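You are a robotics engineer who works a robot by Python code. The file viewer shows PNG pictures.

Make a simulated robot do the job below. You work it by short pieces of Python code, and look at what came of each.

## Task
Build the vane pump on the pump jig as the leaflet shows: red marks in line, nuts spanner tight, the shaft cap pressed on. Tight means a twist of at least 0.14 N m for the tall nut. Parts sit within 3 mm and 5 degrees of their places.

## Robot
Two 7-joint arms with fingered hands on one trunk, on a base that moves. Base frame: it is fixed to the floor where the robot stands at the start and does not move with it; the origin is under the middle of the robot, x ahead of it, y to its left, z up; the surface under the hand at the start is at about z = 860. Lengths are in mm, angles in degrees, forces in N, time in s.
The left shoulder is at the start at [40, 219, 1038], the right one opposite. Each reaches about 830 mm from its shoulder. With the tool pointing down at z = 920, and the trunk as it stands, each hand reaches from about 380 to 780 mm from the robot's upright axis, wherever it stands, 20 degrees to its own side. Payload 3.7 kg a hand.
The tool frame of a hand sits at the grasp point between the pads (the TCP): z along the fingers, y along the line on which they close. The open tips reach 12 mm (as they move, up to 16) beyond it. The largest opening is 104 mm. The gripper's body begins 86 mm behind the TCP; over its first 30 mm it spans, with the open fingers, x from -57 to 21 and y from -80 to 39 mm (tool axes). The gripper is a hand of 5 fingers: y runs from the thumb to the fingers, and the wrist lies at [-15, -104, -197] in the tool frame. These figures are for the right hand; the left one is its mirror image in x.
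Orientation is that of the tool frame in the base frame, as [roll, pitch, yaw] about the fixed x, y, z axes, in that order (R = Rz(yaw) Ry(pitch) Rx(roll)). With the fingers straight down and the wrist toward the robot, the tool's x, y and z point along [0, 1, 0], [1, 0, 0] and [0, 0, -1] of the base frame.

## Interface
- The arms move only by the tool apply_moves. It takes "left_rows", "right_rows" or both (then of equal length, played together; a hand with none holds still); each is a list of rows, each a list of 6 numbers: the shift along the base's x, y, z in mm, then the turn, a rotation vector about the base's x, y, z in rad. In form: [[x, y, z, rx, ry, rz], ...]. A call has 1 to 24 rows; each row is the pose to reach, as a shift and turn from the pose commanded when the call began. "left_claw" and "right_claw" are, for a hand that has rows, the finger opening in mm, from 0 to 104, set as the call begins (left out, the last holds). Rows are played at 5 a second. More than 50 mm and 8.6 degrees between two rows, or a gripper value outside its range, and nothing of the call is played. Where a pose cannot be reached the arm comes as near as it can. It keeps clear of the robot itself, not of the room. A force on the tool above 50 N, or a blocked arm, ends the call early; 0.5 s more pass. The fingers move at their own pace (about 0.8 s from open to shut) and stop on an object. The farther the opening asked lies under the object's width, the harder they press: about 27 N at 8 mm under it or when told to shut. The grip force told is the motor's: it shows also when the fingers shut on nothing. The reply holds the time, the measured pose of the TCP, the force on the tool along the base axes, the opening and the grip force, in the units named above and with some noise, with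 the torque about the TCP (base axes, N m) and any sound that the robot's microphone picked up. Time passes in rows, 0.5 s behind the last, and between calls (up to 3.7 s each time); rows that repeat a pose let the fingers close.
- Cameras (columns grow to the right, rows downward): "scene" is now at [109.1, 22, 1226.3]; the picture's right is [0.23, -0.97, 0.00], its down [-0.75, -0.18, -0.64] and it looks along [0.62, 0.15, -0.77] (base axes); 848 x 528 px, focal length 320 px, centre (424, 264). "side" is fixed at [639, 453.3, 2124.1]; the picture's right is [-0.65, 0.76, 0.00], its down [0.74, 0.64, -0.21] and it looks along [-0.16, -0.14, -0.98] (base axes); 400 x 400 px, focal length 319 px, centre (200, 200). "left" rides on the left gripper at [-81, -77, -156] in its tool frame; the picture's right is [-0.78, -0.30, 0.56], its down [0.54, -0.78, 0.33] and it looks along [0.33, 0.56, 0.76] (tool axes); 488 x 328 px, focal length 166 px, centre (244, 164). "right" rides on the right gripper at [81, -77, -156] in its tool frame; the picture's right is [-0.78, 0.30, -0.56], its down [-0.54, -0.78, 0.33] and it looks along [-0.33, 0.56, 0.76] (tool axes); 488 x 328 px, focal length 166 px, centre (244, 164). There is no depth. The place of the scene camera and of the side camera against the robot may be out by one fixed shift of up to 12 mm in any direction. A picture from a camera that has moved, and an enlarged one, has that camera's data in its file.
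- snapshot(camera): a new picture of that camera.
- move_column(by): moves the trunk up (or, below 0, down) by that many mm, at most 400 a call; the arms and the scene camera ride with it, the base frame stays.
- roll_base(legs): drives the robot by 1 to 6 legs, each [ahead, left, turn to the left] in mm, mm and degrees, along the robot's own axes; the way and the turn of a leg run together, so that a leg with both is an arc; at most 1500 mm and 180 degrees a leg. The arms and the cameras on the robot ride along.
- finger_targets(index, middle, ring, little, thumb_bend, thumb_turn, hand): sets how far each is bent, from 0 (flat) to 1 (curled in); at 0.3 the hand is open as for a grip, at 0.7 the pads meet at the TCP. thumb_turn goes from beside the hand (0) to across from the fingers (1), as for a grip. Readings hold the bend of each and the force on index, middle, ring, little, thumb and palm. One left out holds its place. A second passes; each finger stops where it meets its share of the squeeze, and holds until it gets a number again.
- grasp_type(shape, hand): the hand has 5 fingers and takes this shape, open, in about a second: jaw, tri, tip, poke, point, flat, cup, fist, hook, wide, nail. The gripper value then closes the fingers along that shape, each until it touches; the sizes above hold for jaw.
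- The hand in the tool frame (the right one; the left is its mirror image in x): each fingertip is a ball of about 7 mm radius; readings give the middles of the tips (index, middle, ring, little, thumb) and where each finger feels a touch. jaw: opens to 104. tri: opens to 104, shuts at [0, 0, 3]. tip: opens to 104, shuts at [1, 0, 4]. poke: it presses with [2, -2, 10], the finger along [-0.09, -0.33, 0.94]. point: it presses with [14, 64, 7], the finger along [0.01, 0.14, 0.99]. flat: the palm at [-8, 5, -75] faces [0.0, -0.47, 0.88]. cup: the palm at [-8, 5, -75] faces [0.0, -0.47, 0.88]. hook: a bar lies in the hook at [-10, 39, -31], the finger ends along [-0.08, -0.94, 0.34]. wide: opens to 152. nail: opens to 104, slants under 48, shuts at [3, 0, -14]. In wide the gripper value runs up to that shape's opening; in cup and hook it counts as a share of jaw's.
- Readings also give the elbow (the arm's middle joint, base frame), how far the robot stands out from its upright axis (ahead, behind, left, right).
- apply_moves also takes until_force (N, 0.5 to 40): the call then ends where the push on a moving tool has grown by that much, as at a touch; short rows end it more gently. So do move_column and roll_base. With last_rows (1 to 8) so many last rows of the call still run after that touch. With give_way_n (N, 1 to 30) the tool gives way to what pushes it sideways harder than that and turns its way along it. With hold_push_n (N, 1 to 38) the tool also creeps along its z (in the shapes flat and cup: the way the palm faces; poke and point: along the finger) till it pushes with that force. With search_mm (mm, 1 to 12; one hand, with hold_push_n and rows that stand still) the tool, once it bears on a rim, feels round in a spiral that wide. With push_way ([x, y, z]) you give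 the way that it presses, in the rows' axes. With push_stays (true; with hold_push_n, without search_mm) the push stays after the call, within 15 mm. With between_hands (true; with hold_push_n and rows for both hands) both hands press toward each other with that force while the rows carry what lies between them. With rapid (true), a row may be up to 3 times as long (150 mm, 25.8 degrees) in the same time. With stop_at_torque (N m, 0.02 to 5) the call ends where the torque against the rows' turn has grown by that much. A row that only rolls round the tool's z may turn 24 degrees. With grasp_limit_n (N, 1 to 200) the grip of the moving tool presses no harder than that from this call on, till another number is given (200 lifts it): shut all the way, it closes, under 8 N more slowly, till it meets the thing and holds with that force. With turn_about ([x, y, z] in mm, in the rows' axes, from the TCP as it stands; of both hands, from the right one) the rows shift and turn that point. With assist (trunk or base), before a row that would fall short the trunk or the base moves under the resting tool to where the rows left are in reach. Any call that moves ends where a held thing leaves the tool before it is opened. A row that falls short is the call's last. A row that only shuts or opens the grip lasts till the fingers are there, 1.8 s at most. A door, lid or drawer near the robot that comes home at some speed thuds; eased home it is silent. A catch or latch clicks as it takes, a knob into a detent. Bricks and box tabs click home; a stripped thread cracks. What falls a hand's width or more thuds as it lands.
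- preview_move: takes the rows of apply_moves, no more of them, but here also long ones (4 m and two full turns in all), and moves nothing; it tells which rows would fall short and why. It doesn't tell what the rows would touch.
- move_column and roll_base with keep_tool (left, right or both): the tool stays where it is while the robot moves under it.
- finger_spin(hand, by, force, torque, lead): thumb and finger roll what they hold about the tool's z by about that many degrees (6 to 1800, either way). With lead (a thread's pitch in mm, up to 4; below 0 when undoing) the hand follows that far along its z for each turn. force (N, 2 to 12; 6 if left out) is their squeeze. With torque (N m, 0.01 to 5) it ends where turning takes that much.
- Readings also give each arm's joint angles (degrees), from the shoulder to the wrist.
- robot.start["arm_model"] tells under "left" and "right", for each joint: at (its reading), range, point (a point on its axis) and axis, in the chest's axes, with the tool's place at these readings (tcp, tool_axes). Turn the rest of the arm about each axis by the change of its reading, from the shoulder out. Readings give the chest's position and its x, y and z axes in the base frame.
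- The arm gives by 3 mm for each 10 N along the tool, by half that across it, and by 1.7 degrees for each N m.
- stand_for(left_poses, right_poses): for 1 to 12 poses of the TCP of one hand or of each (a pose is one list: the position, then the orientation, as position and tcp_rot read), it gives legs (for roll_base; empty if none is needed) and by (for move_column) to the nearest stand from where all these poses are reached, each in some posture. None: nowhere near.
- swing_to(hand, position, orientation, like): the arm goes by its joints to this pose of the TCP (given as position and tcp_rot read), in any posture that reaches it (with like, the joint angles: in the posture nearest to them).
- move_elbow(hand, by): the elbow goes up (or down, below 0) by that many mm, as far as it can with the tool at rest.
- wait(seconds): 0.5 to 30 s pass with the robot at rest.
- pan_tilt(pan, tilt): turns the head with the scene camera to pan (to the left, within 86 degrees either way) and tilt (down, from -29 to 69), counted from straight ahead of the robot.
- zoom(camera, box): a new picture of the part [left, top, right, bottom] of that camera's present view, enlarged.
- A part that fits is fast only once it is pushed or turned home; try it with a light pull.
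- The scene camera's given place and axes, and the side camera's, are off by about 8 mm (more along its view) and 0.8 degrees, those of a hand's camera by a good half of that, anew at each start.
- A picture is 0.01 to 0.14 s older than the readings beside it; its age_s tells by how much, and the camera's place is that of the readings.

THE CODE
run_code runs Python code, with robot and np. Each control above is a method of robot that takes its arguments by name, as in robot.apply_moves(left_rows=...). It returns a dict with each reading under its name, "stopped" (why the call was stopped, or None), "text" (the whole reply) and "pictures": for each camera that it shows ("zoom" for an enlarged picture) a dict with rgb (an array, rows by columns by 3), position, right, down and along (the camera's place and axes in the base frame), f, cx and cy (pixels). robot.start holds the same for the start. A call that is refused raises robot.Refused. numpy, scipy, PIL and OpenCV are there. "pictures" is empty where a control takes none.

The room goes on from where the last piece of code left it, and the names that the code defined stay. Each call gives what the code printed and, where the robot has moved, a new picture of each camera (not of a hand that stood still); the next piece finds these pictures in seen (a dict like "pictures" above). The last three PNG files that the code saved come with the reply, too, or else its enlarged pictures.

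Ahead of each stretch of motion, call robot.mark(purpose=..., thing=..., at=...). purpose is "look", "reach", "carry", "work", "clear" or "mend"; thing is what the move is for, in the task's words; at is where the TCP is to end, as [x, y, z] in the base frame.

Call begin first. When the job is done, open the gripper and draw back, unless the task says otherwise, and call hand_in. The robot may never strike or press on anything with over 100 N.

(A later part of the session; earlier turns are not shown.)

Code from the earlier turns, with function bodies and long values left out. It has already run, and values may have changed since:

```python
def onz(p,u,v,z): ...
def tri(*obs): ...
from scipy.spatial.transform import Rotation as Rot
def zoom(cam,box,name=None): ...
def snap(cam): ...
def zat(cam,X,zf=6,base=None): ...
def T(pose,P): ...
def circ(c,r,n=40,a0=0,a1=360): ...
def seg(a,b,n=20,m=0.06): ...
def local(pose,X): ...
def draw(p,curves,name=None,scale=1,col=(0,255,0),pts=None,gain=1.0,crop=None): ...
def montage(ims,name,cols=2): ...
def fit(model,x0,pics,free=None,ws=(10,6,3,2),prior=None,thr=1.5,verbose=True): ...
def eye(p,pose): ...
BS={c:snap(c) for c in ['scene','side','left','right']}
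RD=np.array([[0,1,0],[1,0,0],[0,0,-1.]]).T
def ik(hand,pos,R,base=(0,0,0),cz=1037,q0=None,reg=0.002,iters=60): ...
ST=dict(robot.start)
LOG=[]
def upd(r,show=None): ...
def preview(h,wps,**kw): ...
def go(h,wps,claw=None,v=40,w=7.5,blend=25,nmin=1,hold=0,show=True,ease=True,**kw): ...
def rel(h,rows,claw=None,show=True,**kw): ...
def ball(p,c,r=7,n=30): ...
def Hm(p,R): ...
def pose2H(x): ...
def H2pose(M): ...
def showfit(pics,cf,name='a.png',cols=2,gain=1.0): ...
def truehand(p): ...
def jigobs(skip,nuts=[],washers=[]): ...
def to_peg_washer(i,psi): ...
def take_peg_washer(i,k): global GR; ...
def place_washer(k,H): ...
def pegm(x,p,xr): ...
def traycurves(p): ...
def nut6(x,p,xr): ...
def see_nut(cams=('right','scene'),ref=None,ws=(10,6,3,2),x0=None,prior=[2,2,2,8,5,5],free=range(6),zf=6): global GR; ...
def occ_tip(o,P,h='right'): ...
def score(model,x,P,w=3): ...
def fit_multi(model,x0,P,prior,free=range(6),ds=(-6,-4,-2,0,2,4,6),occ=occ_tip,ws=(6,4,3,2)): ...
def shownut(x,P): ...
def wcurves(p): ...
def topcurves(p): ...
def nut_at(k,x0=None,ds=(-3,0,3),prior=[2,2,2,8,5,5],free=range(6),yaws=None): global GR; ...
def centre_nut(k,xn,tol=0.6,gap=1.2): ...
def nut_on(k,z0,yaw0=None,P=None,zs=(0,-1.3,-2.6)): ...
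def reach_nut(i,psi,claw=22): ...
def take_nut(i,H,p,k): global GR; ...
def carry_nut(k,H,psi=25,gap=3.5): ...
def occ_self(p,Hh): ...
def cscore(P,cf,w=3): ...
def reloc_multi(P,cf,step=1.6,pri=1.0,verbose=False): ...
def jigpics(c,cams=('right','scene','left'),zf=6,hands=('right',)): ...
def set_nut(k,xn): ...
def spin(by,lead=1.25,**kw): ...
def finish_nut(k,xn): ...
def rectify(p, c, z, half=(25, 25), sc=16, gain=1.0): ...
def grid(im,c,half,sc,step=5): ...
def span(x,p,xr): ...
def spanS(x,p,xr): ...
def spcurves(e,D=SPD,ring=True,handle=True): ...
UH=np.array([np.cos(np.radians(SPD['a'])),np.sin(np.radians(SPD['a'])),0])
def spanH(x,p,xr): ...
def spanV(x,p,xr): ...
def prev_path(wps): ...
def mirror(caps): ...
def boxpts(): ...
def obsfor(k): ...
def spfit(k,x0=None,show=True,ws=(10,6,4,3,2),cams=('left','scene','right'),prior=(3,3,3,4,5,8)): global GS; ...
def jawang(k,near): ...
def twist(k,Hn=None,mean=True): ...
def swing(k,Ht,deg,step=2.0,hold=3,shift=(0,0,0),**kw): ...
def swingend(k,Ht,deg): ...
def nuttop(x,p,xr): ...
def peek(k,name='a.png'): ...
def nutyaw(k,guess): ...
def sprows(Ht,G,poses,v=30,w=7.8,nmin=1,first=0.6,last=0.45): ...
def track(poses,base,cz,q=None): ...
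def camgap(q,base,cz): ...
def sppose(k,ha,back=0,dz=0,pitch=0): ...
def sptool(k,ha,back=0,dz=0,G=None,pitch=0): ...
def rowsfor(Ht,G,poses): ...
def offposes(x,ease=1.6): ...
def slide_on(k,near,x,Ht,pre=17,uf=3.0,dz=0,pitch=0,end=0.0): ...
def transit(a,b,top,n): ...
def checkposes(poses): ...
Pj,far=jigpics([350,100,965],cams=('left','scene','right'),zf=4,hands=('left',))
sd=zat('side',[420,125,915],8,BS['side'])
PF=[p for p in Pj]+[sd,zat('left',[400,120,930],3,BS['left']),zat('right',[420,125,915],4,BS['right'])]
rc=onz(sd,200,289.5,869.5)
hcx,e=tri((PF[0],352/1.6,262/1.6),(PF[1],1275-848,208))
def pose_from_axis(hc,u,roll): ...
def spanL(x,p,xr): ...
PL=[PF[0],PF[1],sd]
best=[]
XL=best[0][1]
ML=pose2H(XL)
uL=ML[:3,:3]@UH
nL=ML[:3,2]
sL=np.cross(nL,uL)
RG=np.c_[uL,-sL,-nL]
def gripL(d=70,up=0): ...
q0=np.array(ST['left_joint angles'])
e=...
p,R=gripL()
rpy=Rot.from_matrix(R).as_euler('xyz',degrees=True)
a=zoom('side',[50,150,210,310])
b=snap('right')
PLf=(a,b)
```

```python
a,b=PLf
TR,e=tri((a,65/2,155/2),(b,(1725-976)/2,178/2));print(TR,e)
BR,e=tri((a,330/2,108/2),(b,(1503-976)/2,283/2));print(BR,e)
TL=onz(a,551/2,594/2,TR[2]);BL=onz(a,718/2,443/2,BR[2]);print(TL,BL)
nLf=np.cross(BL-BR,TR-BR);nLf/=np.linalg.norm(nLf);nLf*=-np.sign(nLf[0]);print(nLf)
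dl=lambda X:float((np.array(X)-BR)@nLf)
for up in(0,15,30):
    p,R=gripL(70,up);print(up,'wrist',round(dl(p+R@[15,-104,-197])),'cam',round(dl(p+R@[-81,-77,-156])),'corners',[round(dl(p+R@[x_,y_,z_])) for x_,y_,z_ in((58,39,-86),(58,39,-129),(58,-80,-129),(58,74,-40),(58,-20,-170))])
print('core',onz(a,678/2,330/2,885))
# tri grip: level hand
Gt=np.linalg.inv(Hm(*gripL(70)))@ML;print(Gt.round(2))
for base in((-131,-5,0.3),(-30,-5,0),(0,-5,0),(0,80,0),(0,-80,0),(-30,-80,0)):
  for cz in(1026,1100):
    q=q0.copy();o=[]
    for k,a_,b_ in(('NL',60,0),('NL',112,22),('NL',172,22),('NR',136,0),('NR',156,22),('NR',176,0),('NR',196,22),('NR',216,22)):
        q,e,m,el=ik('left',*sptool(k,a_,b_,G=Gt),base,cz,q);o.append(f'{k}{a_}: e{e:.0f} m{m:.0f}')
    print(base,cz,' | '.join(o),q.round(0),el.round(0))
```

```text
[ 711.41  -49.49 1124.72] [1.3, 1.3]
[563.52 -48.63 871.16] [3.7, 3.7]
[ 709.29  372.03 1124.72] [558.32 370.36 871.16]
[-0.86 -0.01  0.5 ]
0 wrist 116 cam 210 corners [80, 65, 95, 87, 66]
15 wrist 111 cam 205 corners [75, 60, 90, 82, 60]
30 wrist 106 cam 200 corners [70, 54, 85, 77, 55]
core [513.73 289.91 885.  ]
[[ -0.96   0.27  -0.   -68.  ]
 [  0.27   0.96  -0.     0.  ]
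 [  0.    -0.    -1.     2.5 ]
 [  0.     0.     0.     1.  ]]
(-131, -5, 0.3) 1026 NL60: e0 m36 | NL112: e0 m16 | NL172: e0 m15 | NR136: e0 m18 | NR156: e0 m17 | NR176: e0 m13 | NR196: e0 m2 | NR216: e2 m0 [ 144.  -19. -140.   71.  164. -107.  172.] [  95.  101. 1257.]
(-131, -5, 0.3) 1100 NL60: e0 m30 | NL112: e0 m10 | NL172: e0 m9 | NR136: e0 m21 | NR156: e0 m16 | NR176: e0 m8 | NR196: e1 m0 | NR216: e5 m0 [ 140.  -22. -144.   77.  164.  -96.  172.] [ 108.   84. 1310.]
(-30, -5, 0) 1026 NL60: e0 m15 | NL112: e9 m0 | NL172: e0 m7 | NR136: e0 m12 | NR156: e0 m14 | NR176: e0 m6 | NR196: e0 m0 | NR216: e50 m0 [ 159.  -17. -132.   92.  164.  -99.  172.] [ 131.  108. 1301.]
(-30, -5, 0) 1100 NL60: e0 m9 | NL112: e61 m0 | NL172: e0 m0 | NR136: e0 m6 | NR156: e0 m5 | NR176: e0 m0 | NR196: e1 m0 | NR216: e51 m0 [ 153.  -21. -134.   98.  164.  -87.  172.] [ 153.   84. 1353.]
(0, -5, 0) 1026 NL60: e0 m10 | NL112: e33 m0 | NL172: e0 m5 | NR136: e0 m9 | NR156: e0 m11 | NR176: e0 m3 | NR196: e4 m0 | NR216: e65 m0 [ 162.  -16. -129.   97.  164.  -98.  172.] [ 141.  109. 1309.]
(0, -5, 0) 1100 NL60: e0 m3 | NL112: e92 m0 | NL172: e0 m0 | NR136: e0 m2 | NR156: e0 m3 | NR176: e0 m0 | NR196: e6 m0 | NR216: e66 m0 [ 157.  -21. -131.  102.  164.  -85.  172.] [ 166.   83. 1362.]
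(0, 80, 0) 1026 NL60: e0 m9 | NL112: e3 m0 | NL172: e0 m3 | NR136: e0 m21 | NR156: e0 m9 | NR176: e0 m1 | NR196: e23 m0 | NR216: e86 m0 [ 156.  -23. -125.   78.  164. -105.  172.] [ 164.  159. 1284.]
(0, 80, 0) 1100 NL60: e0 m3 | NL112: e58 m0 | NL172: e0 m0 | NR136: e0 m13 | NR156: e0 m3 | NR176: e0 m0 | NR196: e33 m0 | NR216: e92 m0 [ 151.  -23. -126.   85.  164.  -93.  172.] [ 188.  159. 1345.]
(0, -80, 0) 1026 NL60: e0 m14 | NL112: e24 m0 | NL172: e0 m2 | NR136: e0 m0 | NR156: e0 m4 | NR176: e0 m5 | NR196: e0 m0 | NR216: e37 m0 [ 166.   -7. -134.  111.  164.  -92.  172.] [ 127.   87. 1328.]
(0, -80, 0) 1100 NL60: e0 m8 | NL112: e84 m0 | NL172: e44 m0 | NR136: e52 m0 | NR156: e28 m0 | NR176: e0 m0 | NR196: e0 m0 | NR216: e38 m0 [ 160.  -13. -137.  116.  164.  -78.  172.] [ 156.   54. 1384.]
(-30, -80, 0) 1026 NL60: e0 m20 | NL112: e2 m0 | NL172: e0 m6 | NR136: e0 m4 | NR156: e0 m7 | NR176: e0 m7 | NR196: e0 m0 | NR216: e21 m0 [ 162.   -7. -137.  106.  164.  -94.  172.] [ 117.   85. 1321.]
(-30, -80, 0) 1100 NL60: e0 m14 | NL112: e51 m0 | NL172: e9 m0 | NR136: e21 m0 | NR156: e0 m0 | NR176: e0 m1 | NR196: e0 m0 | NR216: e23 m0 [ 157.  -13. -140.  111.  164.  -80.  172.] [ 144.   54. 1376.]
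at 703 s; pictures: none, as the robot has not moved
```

```python
seen_=set()
for r_ in LOG:
    for h in('left','right'):
        sh=r_.get(h+'_shape');w=r_.get(h+'_width')
        if sh in('tri','jaw','tip') and w is not None and w<36:
            key=(h,sh,round(w/3),round(r_[h+'_finger_force']/4))
            if key in seen_: continue
            seen_.add(key);t=r_[h+'_fingertips'];print(h,sh,w,r_[h+'_finger_force'],t[0],t[1],t[4],r_.get(h+'_touch'))
print(ST['stands out'],ST['robot x, y, heading'])
```

```text
right tip 17.5 0.1 [0.4, 16.0, 3.8] [-8.8, -2.8, -47.2] [0.0, -17.1, 3.3] None
right tip 15.4 0.0 [0.1, 14.0, 3.9] [-8.8, -2.8, -47.2] [0.3, -15.3, 3.0] None
right tip 4.2 6.7 [0.4, 7.9, 2.6] [-9.5, -4.1, -50.2] [0.0, -7.9, 1.7] [[1.2, 3.1, 3.0], None, None, None, [0.5, -1.5, 3.2]]
right tip 13.4 0.1 [-0.2, 13.8, 4.2] [-8.5, -3.5, -47.2] [-0.6, -15.1, 2.6] None
right jaw 27.2 14.0 [7.2, 23.6, 3.5] [-10.5, 23.9, 4.2] [-1.0, -19.9, 3.7] [[4.2, 19.7, 4.3], [-9.1, 20.2, 4.1], None, None, [-0.6, -16.4, 3.2]]
right tip 0.1 7.5 [1.6, 8.3, 4.3] [-9.0, -2.7, -49.5] [0.0, -7.6, 3.0] [[1.2, 3.4, 4.2], None, None, None, [-0.3, -1.0, 3.9]]
right tip 22.0 0.1 [1.6, 17.1, 4.9] [-9.0, -4.7, -48.4] [-0.4, -18.8, 3.1] None
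right tip 8.9 7.9 [2.5, 10.8, 4.3] [-9.1, -4.1, -51.8] [0.4, -12.2, 2.9] [[0.3, 5.5, 3.5], None, None, None, [1.2, -7.1, 2.8]]
right tip 11.6 7.7 [0.5, 10.9, 4.3] [-8.6, -3.9, -50.0] [-0.5, -12.4, 2.5] [[0.4, 6.1, 4.0], None, None, None, [0.5, -7.1, 3.3]]
[622.0, 413.0, 407.0, 537.0] [-132.4, -10.0, 0.5]
at 703 s; pictures: none, as the robot has not moved
```

```python
def gripL(d=67,up=0): return T(XL,UH*d)-RG@np.array([0.0,-0.5,3.0])+nL*up,RG
robot.mark(purpose='mend',thing='spanner (slipped, leaning on the pump)',at=[float(v) for v in gripL()[0]])
upd(robot.grasp_type(shape='tri',hand='left'))
r=upd(robot.roll_base(legs=[[100,0,0]],keep_tool='left'),['left','right']);print(ST['chest position'],ST['left_joint angles'])
preview('left',[gripL(67,32),gripL(67,0),gripL(67,25)])
print(ST['left_fingertips'])
```

```text
left pos [405.9, 120.7, 1000.5] rot [-160.5, 5.0, 46.4] F [-0.2, 0.1, -0.3] Tq [0.0, 0.01, 0.01] w 95.4 gf 0.0 ff [0.0, 0.0, 0.0, 0.0, 0.0, 0.0]
right pos [404.6, -175.5, 1037.1] rot [179.8, 0.0, 135.1] F [0.1, 0.3, 1.0] Tq [0.01, 0.03, -0.03] w 20.4 gf 0.0 ff [0.0, 0.0, 0.0, 0.0, 0.1, 0.1]
[-28.7, -5.2, 1026.6] [97.9, 35.2, -63.9, 94.7, 98.8, -101.6, 19.9]
9 rows
every row is in reach
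left fingertips at the last pose, as now bent (base frame): [[420.0, 60.0, 939.0], [429.0, 64.0, 926.0], [475.0, 130.0, 968.0], [487.0, 135.0, 963.0], [407.0, 174.0, 963.0]]
[[-8.0, 57.5, 3.3], [8.5, 58.6, 3.8], [25.3, -7.0, -55.7], [36.6, -8.0, -62.3], [-0.5, -59.2, 1.0]]
at 707 s; pictures: scene, right, left, side
```

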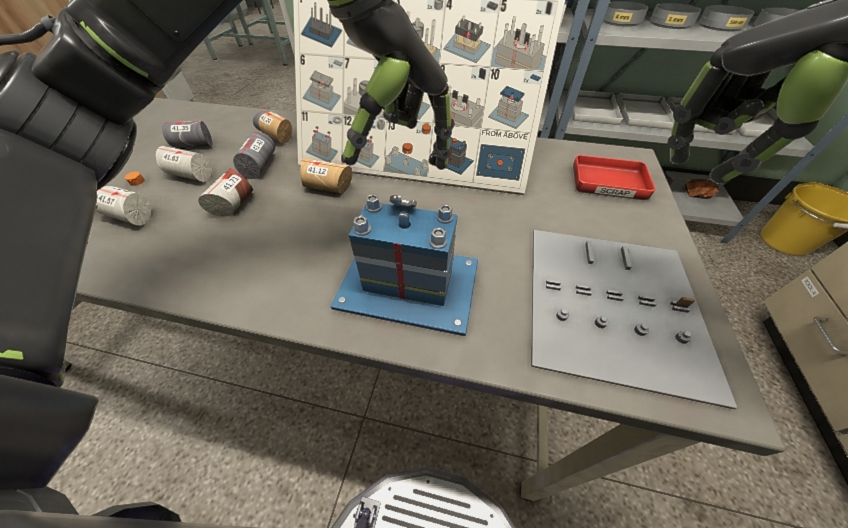

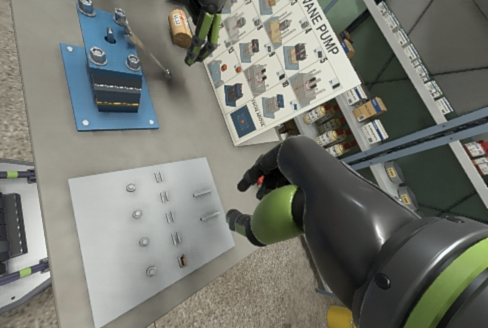

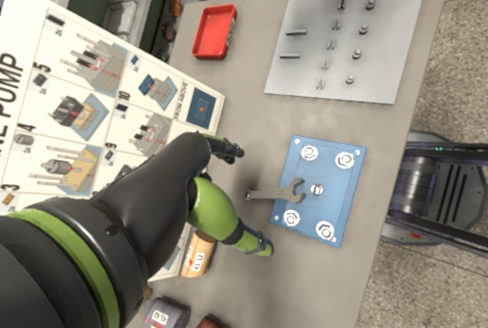

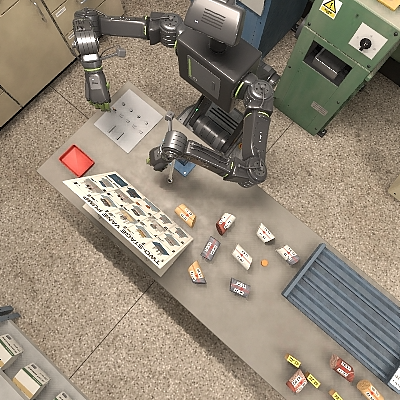

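```python
r=go('left',[gripL(67,20)],claw=28,v=25,w=6.5)
print(ST['left_fingertips'],ST['left_joint angles'])
def leanfit(x0,show=True):
    Pj,far=jigpics([365,105,960],cams=('left','scene','right'),zf=4,hands=('left',))
    pr=zat('right',T(x0,UH*70),4,BS['right']);pl=zat('left',T(x0,UH*35),3.5,BS['left'])
    return Pj,pr,pl
Pj,pr,pl=leanfit(XL)
Ht=truehand(Pj[0]);print(Ht[:3,3],H2pose(np.linalg.inv(ML)@Ht@Hm([0,0,0],RD)))
def tipsH(H,h='left'): return [H[:3,:3]@np.array(t)+H[:3,3] for t in ST[h+'_fingertips']]
ims=[draw(p,span(XL,p,XL)+[ball(p,c) for i,c in enumerate(tipsH(Ht)) if i in(0,1,4)],scale=1 if p['cam']=='scene' else 1.7) for p in(pl,Pj[1],pr,Pj[2])]
montage(ims,'a.png',2)
```

```text
left pos [412.7, 117.8, 946.0] rot [-158.8, 47.2, 25.8] F [-0.4, -0.9, -1.0] Tq [-0.01, 0.03, -0.02] w 25.7 gf 0.0 ff [0.0, 0.1, 0.0, 0.1, 0.0, 0.0]
left joints allow a turn about the tool's z of: [20.0, -130.0]
[[-7.7, 20.7, 3.8], [9.0, 21.1, 3.5], [25.1, -6.5, -55.3], [35.5, -8.4, -61.2], [-0.4, -22.3, 3.0]] [84.9, 26.0, -65.0, 59.4, 125.8, -111.0, -9.8]
left [758, 752, 748, 745, 551, 397, 354, 335, 294] [-0.06 -2.13  0.31 -0.17  0.02 -0.12]
[412.64 117.52 946.45] [-63.29  19.35  23.19  74.65   0.19   0.17]
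at 711 s; pictures: scene, left, side, a.png
```

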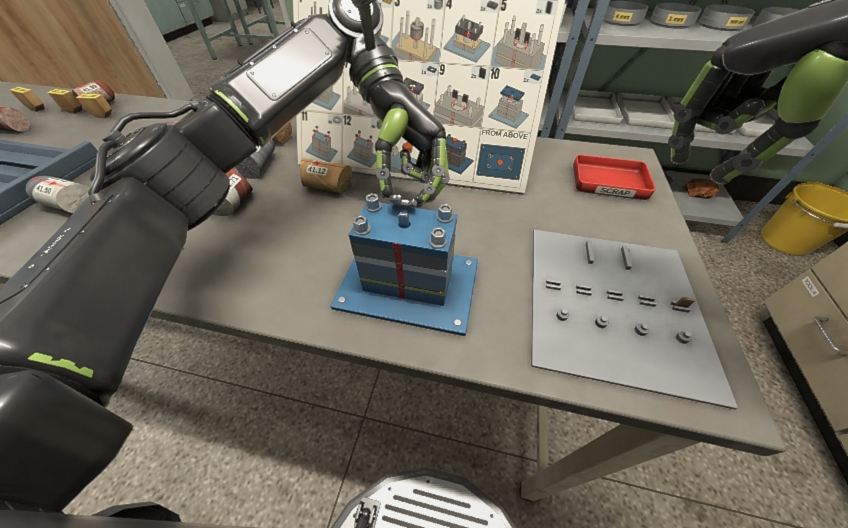

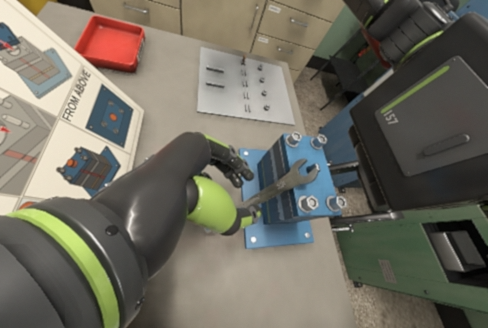

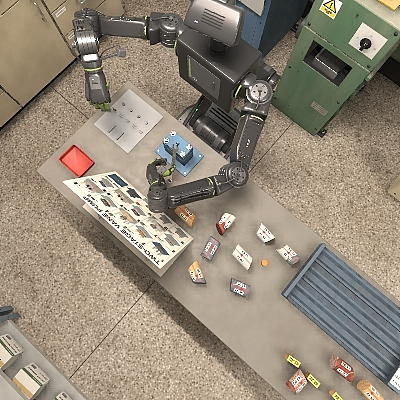

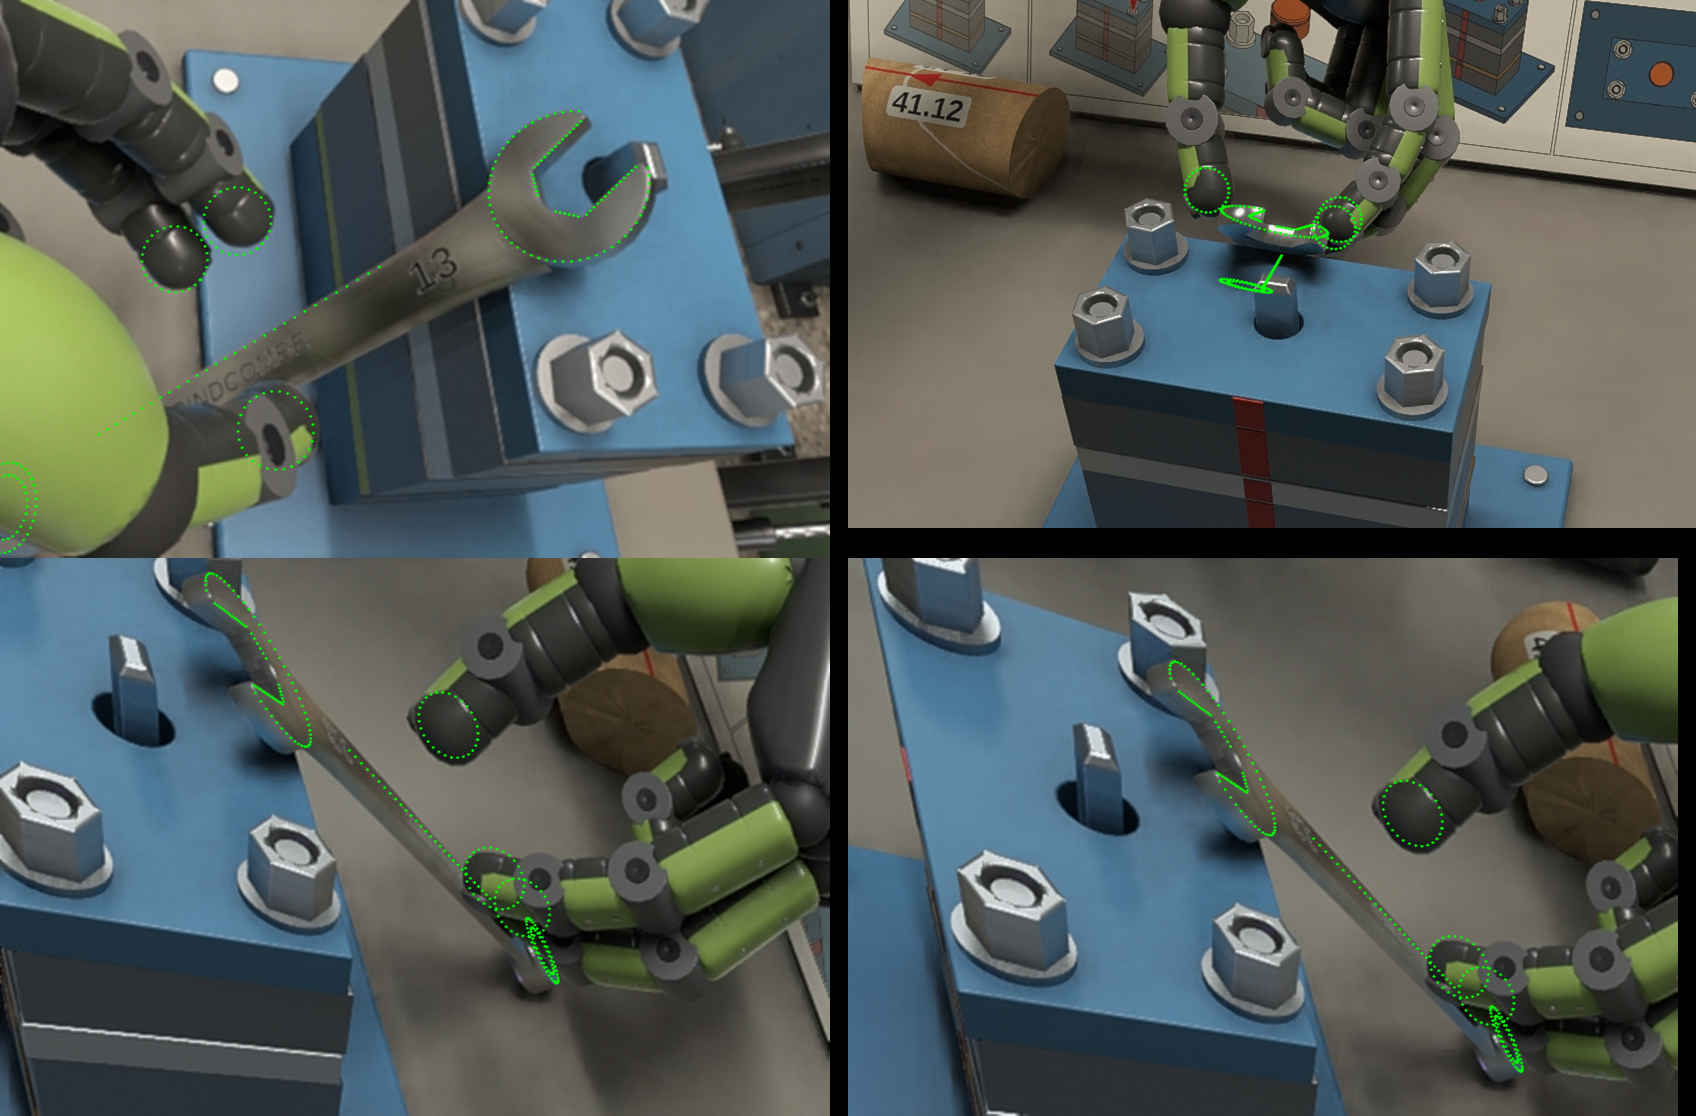

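```python
def spanF(x,p,xr):
    cs=spcurves(eye(p,xr[:6]),ring=p['cam']=='right',handle=p['cam']=='left');return [T(x[:6],c) for c in cs]
XL2=fit(spanF,XL,[pl,Pj[1],pr],ws=(4,3,2),prior=[1,1,1,1,1,2]);print(XL,T(XL,UH*67),T(XL2,UH*67))
nn=np.array([-UH[1],UH[0],0])
def extra(x): return [T(x,c) for c in [circ((0,0,-2.8),14.7,50,36,324),circ((0,0,2.8),14.7,50,36,324),seg(UH*30-nn*5.5+[0,0,-2],UH*130-nn*5.2+[0,0,-2],24),seg(UH*30-nn*5.5+[0,0,2],UH*130-nn*5.2+[0,0,2],24),circ(UH*148.9+[0,0,-4.3],10.1,30),circ(UH*148.9+[0,0,4.3],10.1,30)]]
p1=zat('right',T(XL,UH*15),9,BS['right']);p2=zat('right',T(XL,UH*70),9,BS['right']);p3=zat('right',T(XL,UH*140),9,BS['right']);p4=zat('scene',T(XL,UH*0),14,BS['scene'])
montage([draw(p,extra(XL2),scale=1.7 if p['cam']!='scene' else 1,gain=1.5) for p in(p1,p2,p3,p4)],'a.png',2)
```

```text
fit [ 354.    100.18  981.12 -148.08    1.58   51.01] n 223 med 0.29 inl 0.92
[ 354.02  100.24  980.86 -148.05    2.03   50.84] [394.91 120.02 931.6 ] [394.68 119.73 931.59]
at 711 s; pictures: a.png
```

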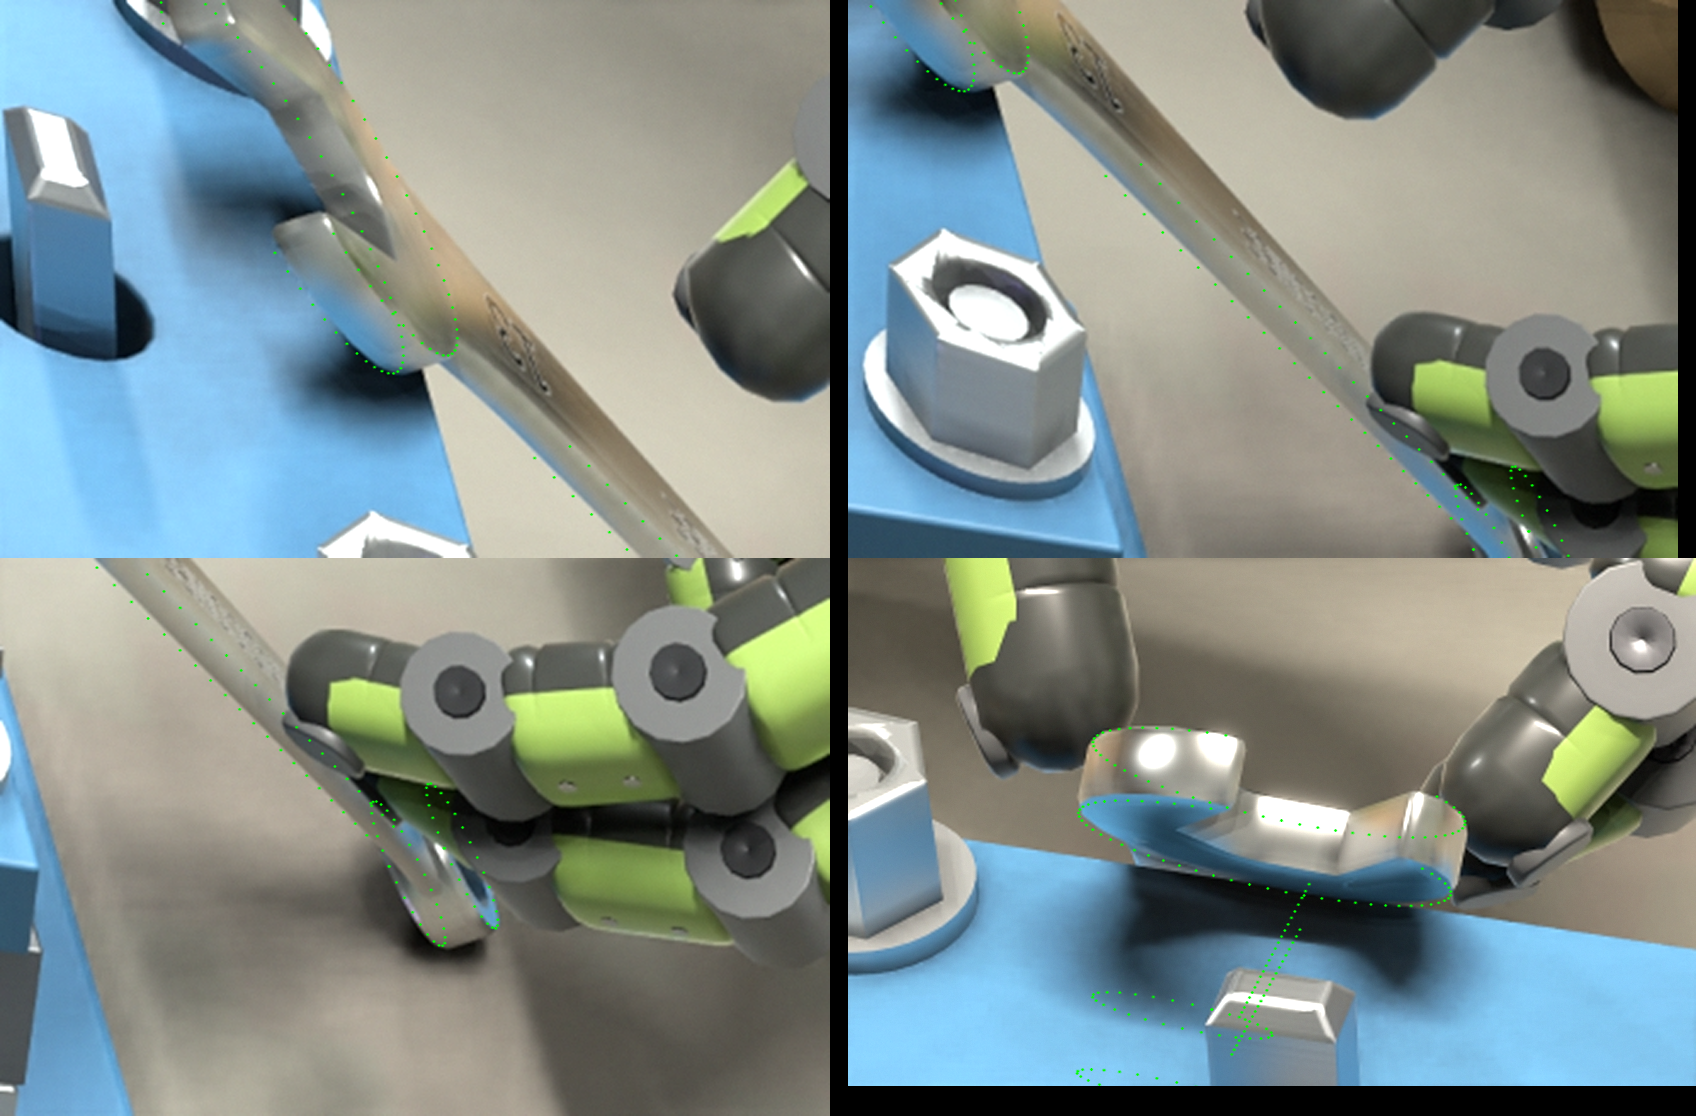

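```python
XL=XL2.copy();ML=pose2H(XL);uL=ML[:3,:3]@UH;nL=ML[:3,2];sL=np.cross(nL,uL);RG=np.c_[uL,-sL,-nL]
def gripL(d=67,up=0): return T(XL,UH*d)-RG@np.array([0.0,-0.5,2.7])+nL*up,RG
p,R=gripL(67,0);d=np.r_[p-Ht[:3,3],Rot.from_matrix(R@Ht[:3,:3].T).as_rotvec()];print(d)
r=rel('left',[d*0.4,d*0.8,d,d],claw=22,until_force=2.5)
Pj,pr,pl=leanfit(XL)
Ht=truehand(Pj[0])
XL2=fit(spanF,XL,[pl,Pj[1],pr],ws=(4,3,2),prior=[1,1,1,1,1,2])
def inplane(X,x): 
    l=local(x,X);return np.array([l@UH,l@nn,l[2]])
print([inplane(c,XL2).round(1) for i,c in enumerate(tipsH(Ht)) if i in(0,1,4)],ST['left_fingertips'])
p2=zat('right',T(XL,UH*70),7,BS['right'])
ims=[draw(p,span(XL2,p,XL2)+[ball(p,c) for i,c in enumerate(tipsH(Ht)) if i in(0,1,4)],scale=1 if p['cam']=='scene' else 1.7,gain=1.3) for p in(pl,Pj[1],pr,p2)]
montage(ims,'a.png',2)
```

```text
[-15.78   1.67 -13.28  -0.01   0.01  -0.  ]
left pos [396.2, 120.9, 932.6] rot [-159.1, 47.7, 25.4] F [-0.9, -0.2, 0.1] Tq [0.0, 0.05, 0.03] w 22.9 gf 0.0 ff [0.0, 0.0, 0.0, 0.0, 0.0, 0.0]
left joints allow a turn about the tool's z of: [30.0, -140.0]
left [649, 646, 641, 636, 579, 457, 421, 354, 323] [ 0.03 -0.48  1.47  0.01  0.   -0.16]
fit [ 354.12  100.38  980.97 -148.25    1.79   51.03] n 166 med 0.28 inl 0.93
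[array([ 58.7, -18. ,  -0.7]), array([ 75.8, -18.4,  -2. ]), array([67. , 18.7, -0.5])] [[-8.4, 17.9, 3.1], [8.7, 18.3, 4.3], [25.1, -6.5, -55.3], [36.1, -8.1, -60.7], [-0.1, -18.8, 2.7]]
at 713 s; pictures: scene, left, side, a.png
```

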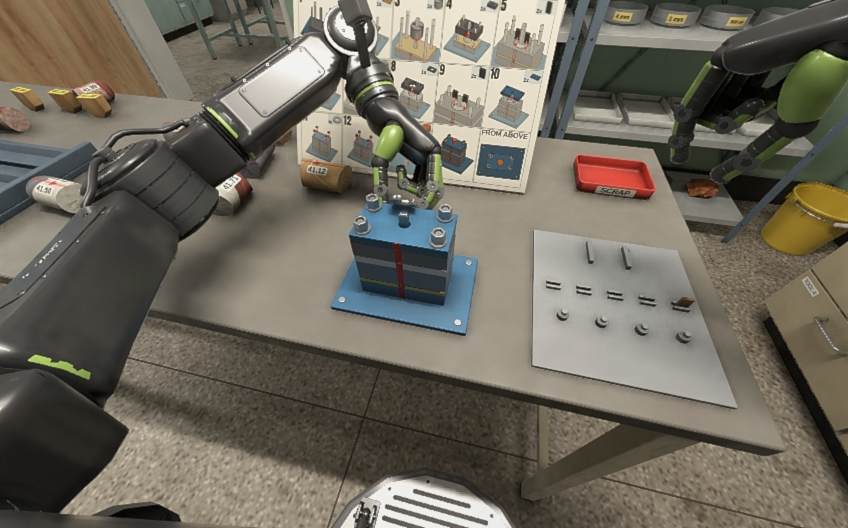

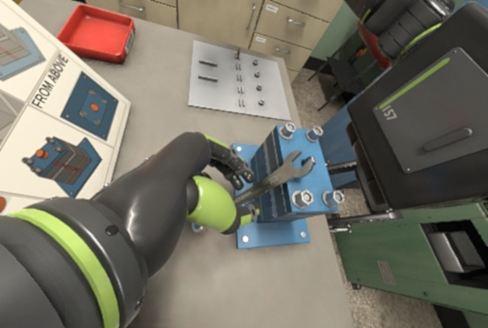

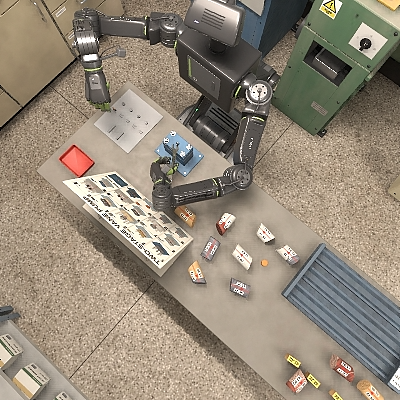

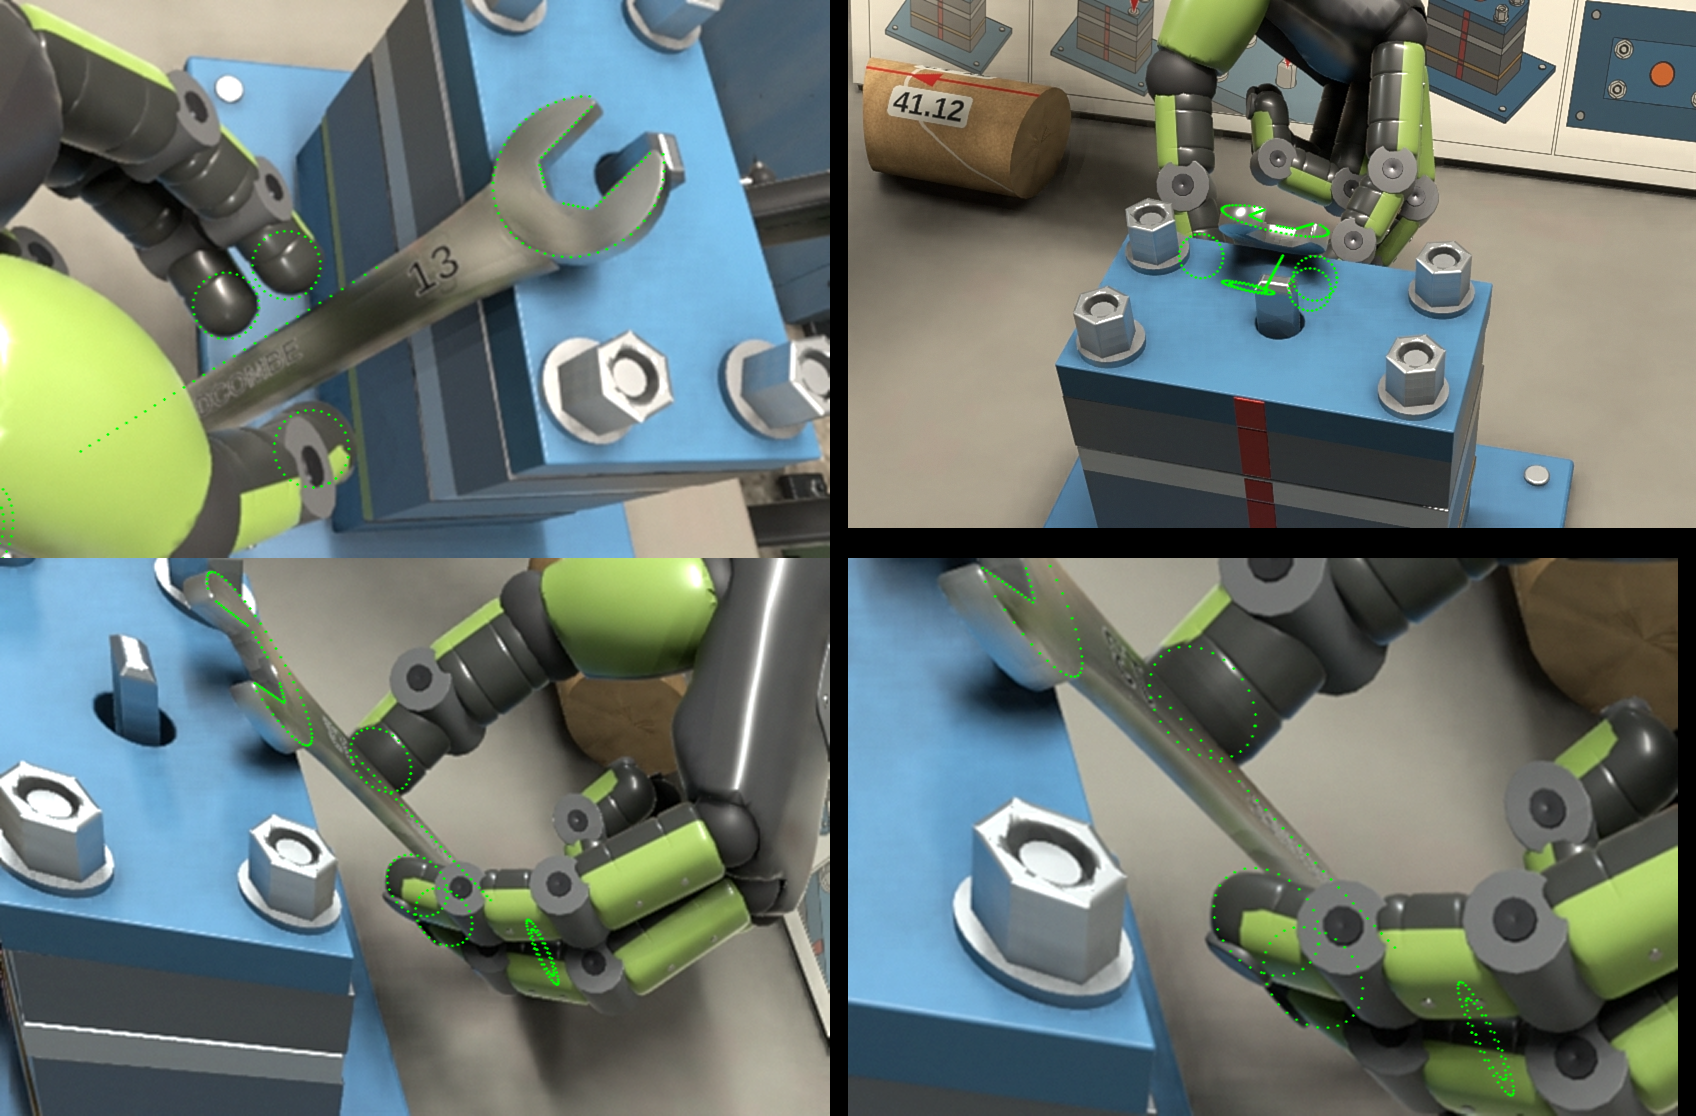

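```python
r=rel('left',[[0,0,0]]*6,claw=0,grasp_limit_n=11)
print(ST['left_fingertips'],ST['left_touch'])
Pj,pr,pl=leanfit(XL)
Ht=truehand(Pj[0])
XL2=fit(spanF,XL,[pl,Pj[1],pr],ws=(6,4,3,2),prior=[2,2,2,3,5,5])
print([inplane(c,XL2).round(1) for i,c in enumerate(tipsH(Ht)) if i in(0,1,4)])
GS=np.linalg.inv(Ht)@pose2H(XL2);print(GS.round(3))
p2=zat('right',T(XL,UH*70),7,BS['right'])
ims=[draw(p,span(XL2,p,XL2)+[ball(p,c) for i,c in enumerate(tipsH(Ht)) if i in(0,1,4)],scale=1 if p['cam']=='scene' else 1.7,gain=1.3) for p in(pl,Pj[1],pr,p2)]
montage(ims,'a.png',2)
```

```text
left pos [396.3, 120.8, 932.7] rot [-159.0, 47.8, 25.5] F [0.1, 0.2, -0.3] Tq [-0.01, 0.02, 0.03] w 8.4 gf 10.8 ff [5.4, 5.1, 0.1, 0.0, 10.4, 0.1]
left joints allow a turn about the tool's z of: [30.0, -140.0]
[[-8.9, 11.5, 3.7], [9.5, 10.6, 3.6], [25.4, -7.3, -62.5], [35.6, -6.4, -69.8], [-0.3, -13.5, 3.6]] [[-9.5, 5.8, 4.2], [7.4, 5.1, 4.6], None, None, [-0.1, -8.4, 2.7]]
left [654, 653, 650, 646, 478, 455, 437, 403, 332] [-0.   -1.03  1.38 -0.08  0.   -0.01]
fit [ 353.63   99.73  981.15 -149.24    4.15   50.87] n 95 med 0.36 inl 0.87
[array([ 58.8, -11.3,  -1. ]), array([ 77.2, -10.3,  -1.2]), array([67.3, 13.7, -1.9])]
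[[ -0.96   0.27  -0.02 -67.66]
 [  0.27   0.96   0.04   0.16]
 [  0.03   0.03  -1.     3.21]
 [  0.     0.     0.     1.  ]]
at 715 s; pictures: scene, left, side, a.png
```

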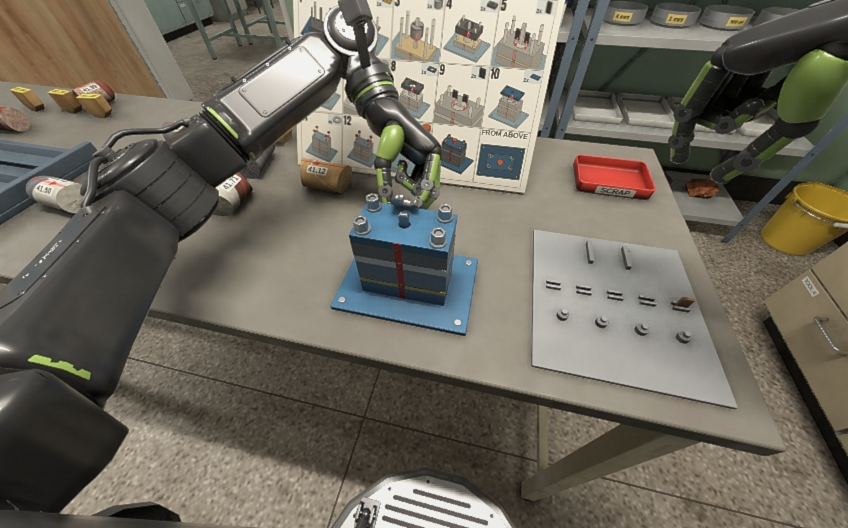

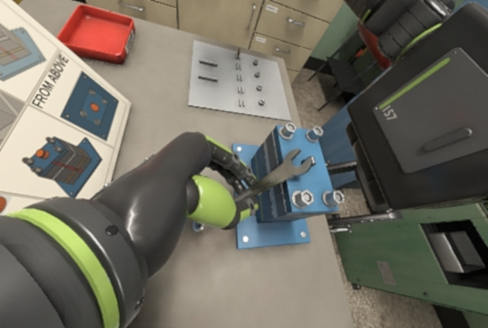

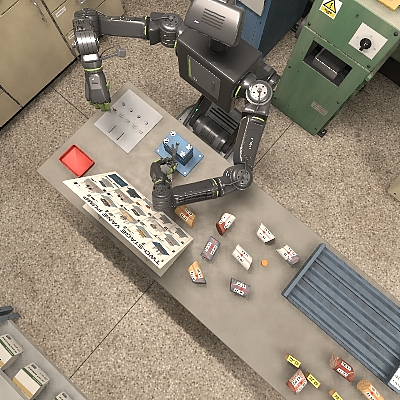

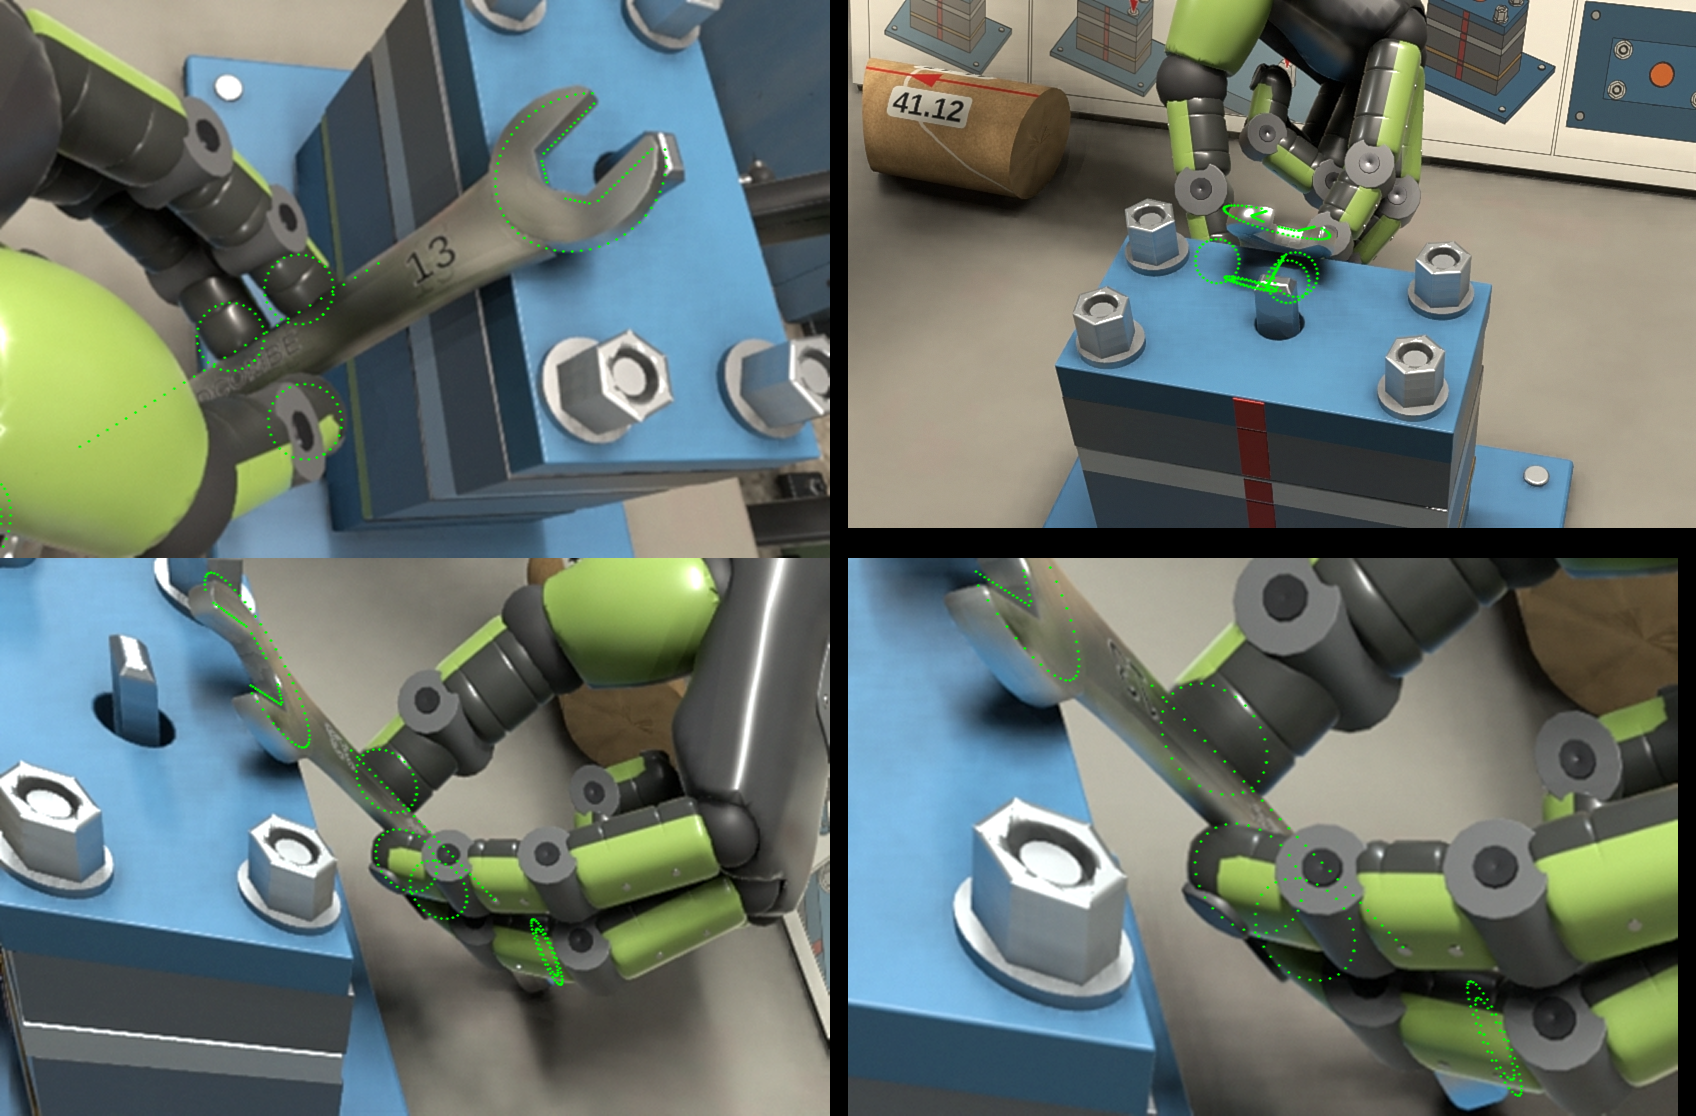

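```python
def rollpose(x,roll,dz=0,dy=0): return H2pose(pose2H(x)@Hm(np.array([0,0,dz])+nn*dy,Rot.from_rotvec(UH*np.radians(roll)).as_matrix()))
p1=zat('right',T(XL,UH*5),9,BS['right']);p4=zat('scene',T(XL,UH*0),12,BS['scene']);p5=zat('left',T(XL,UH*10),6,BS['left'])
def spanB(x,p,xr):
    cs=spcurves(eye(p,xr[:6]),ring=False,handle=False)
    if p['cam']=='scene': cs=cs[:1]+[circ((0,0,-2.8),14.7,50,36,324)]
    return [T(x[:6],c) for c in cs]
best=[]
for roll in(-20,-12,-6,0,6,12,20):
    for dy in(0,-1.5):
        x=fit(spanB,rollpose(XL,roll,0,dy),[p5,p4,p1],ws=(12,8,5,3,2),prior=[2,2,2,3,5,5],verbose=False);best.append((score(spanB,x,[p5,p4,p1]),x))
best.sort(key=lambda b:-b[0])
for b in best[:4]: print(round(b[0]),b[1],(np.linalg.inv(Ht)@pose2H(b[1]))[:3,2:].T.round(2))
XL2=best[0][1]
montage([draw(p,spanB(XL2,p,XL2),scale=1 if p['cam']=='scene' else 1.7,gain=1.3) for p in(p5,p4,p1)],'a.png',2)
```

```text
114 [ 354.42   98.01  980.82 -148.35    3.78   52.18] [[  0.01   0.04  -1.  ]
 [-67.44   2.01   2.76]]
112 [ 354.46   97.99  980.84 -149.17    4.1    51.69] [[ -0.     0.04  -1.  ]
 [-67.44   2.04   2.72]]
112 [ 354.43   97.99  980.83 -149.18    3.83   51.91] [[  0.     0.04  -1.  ]
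 [-67.44   2.03   2.75]]
112 [ 354.48   98.    980.85 -149.46    4.13   51.63] [[ -0.     0.04  -1.  ]
 [-67.42   2.02   2.7 ]]
at 715 s; pictures: a.png
```

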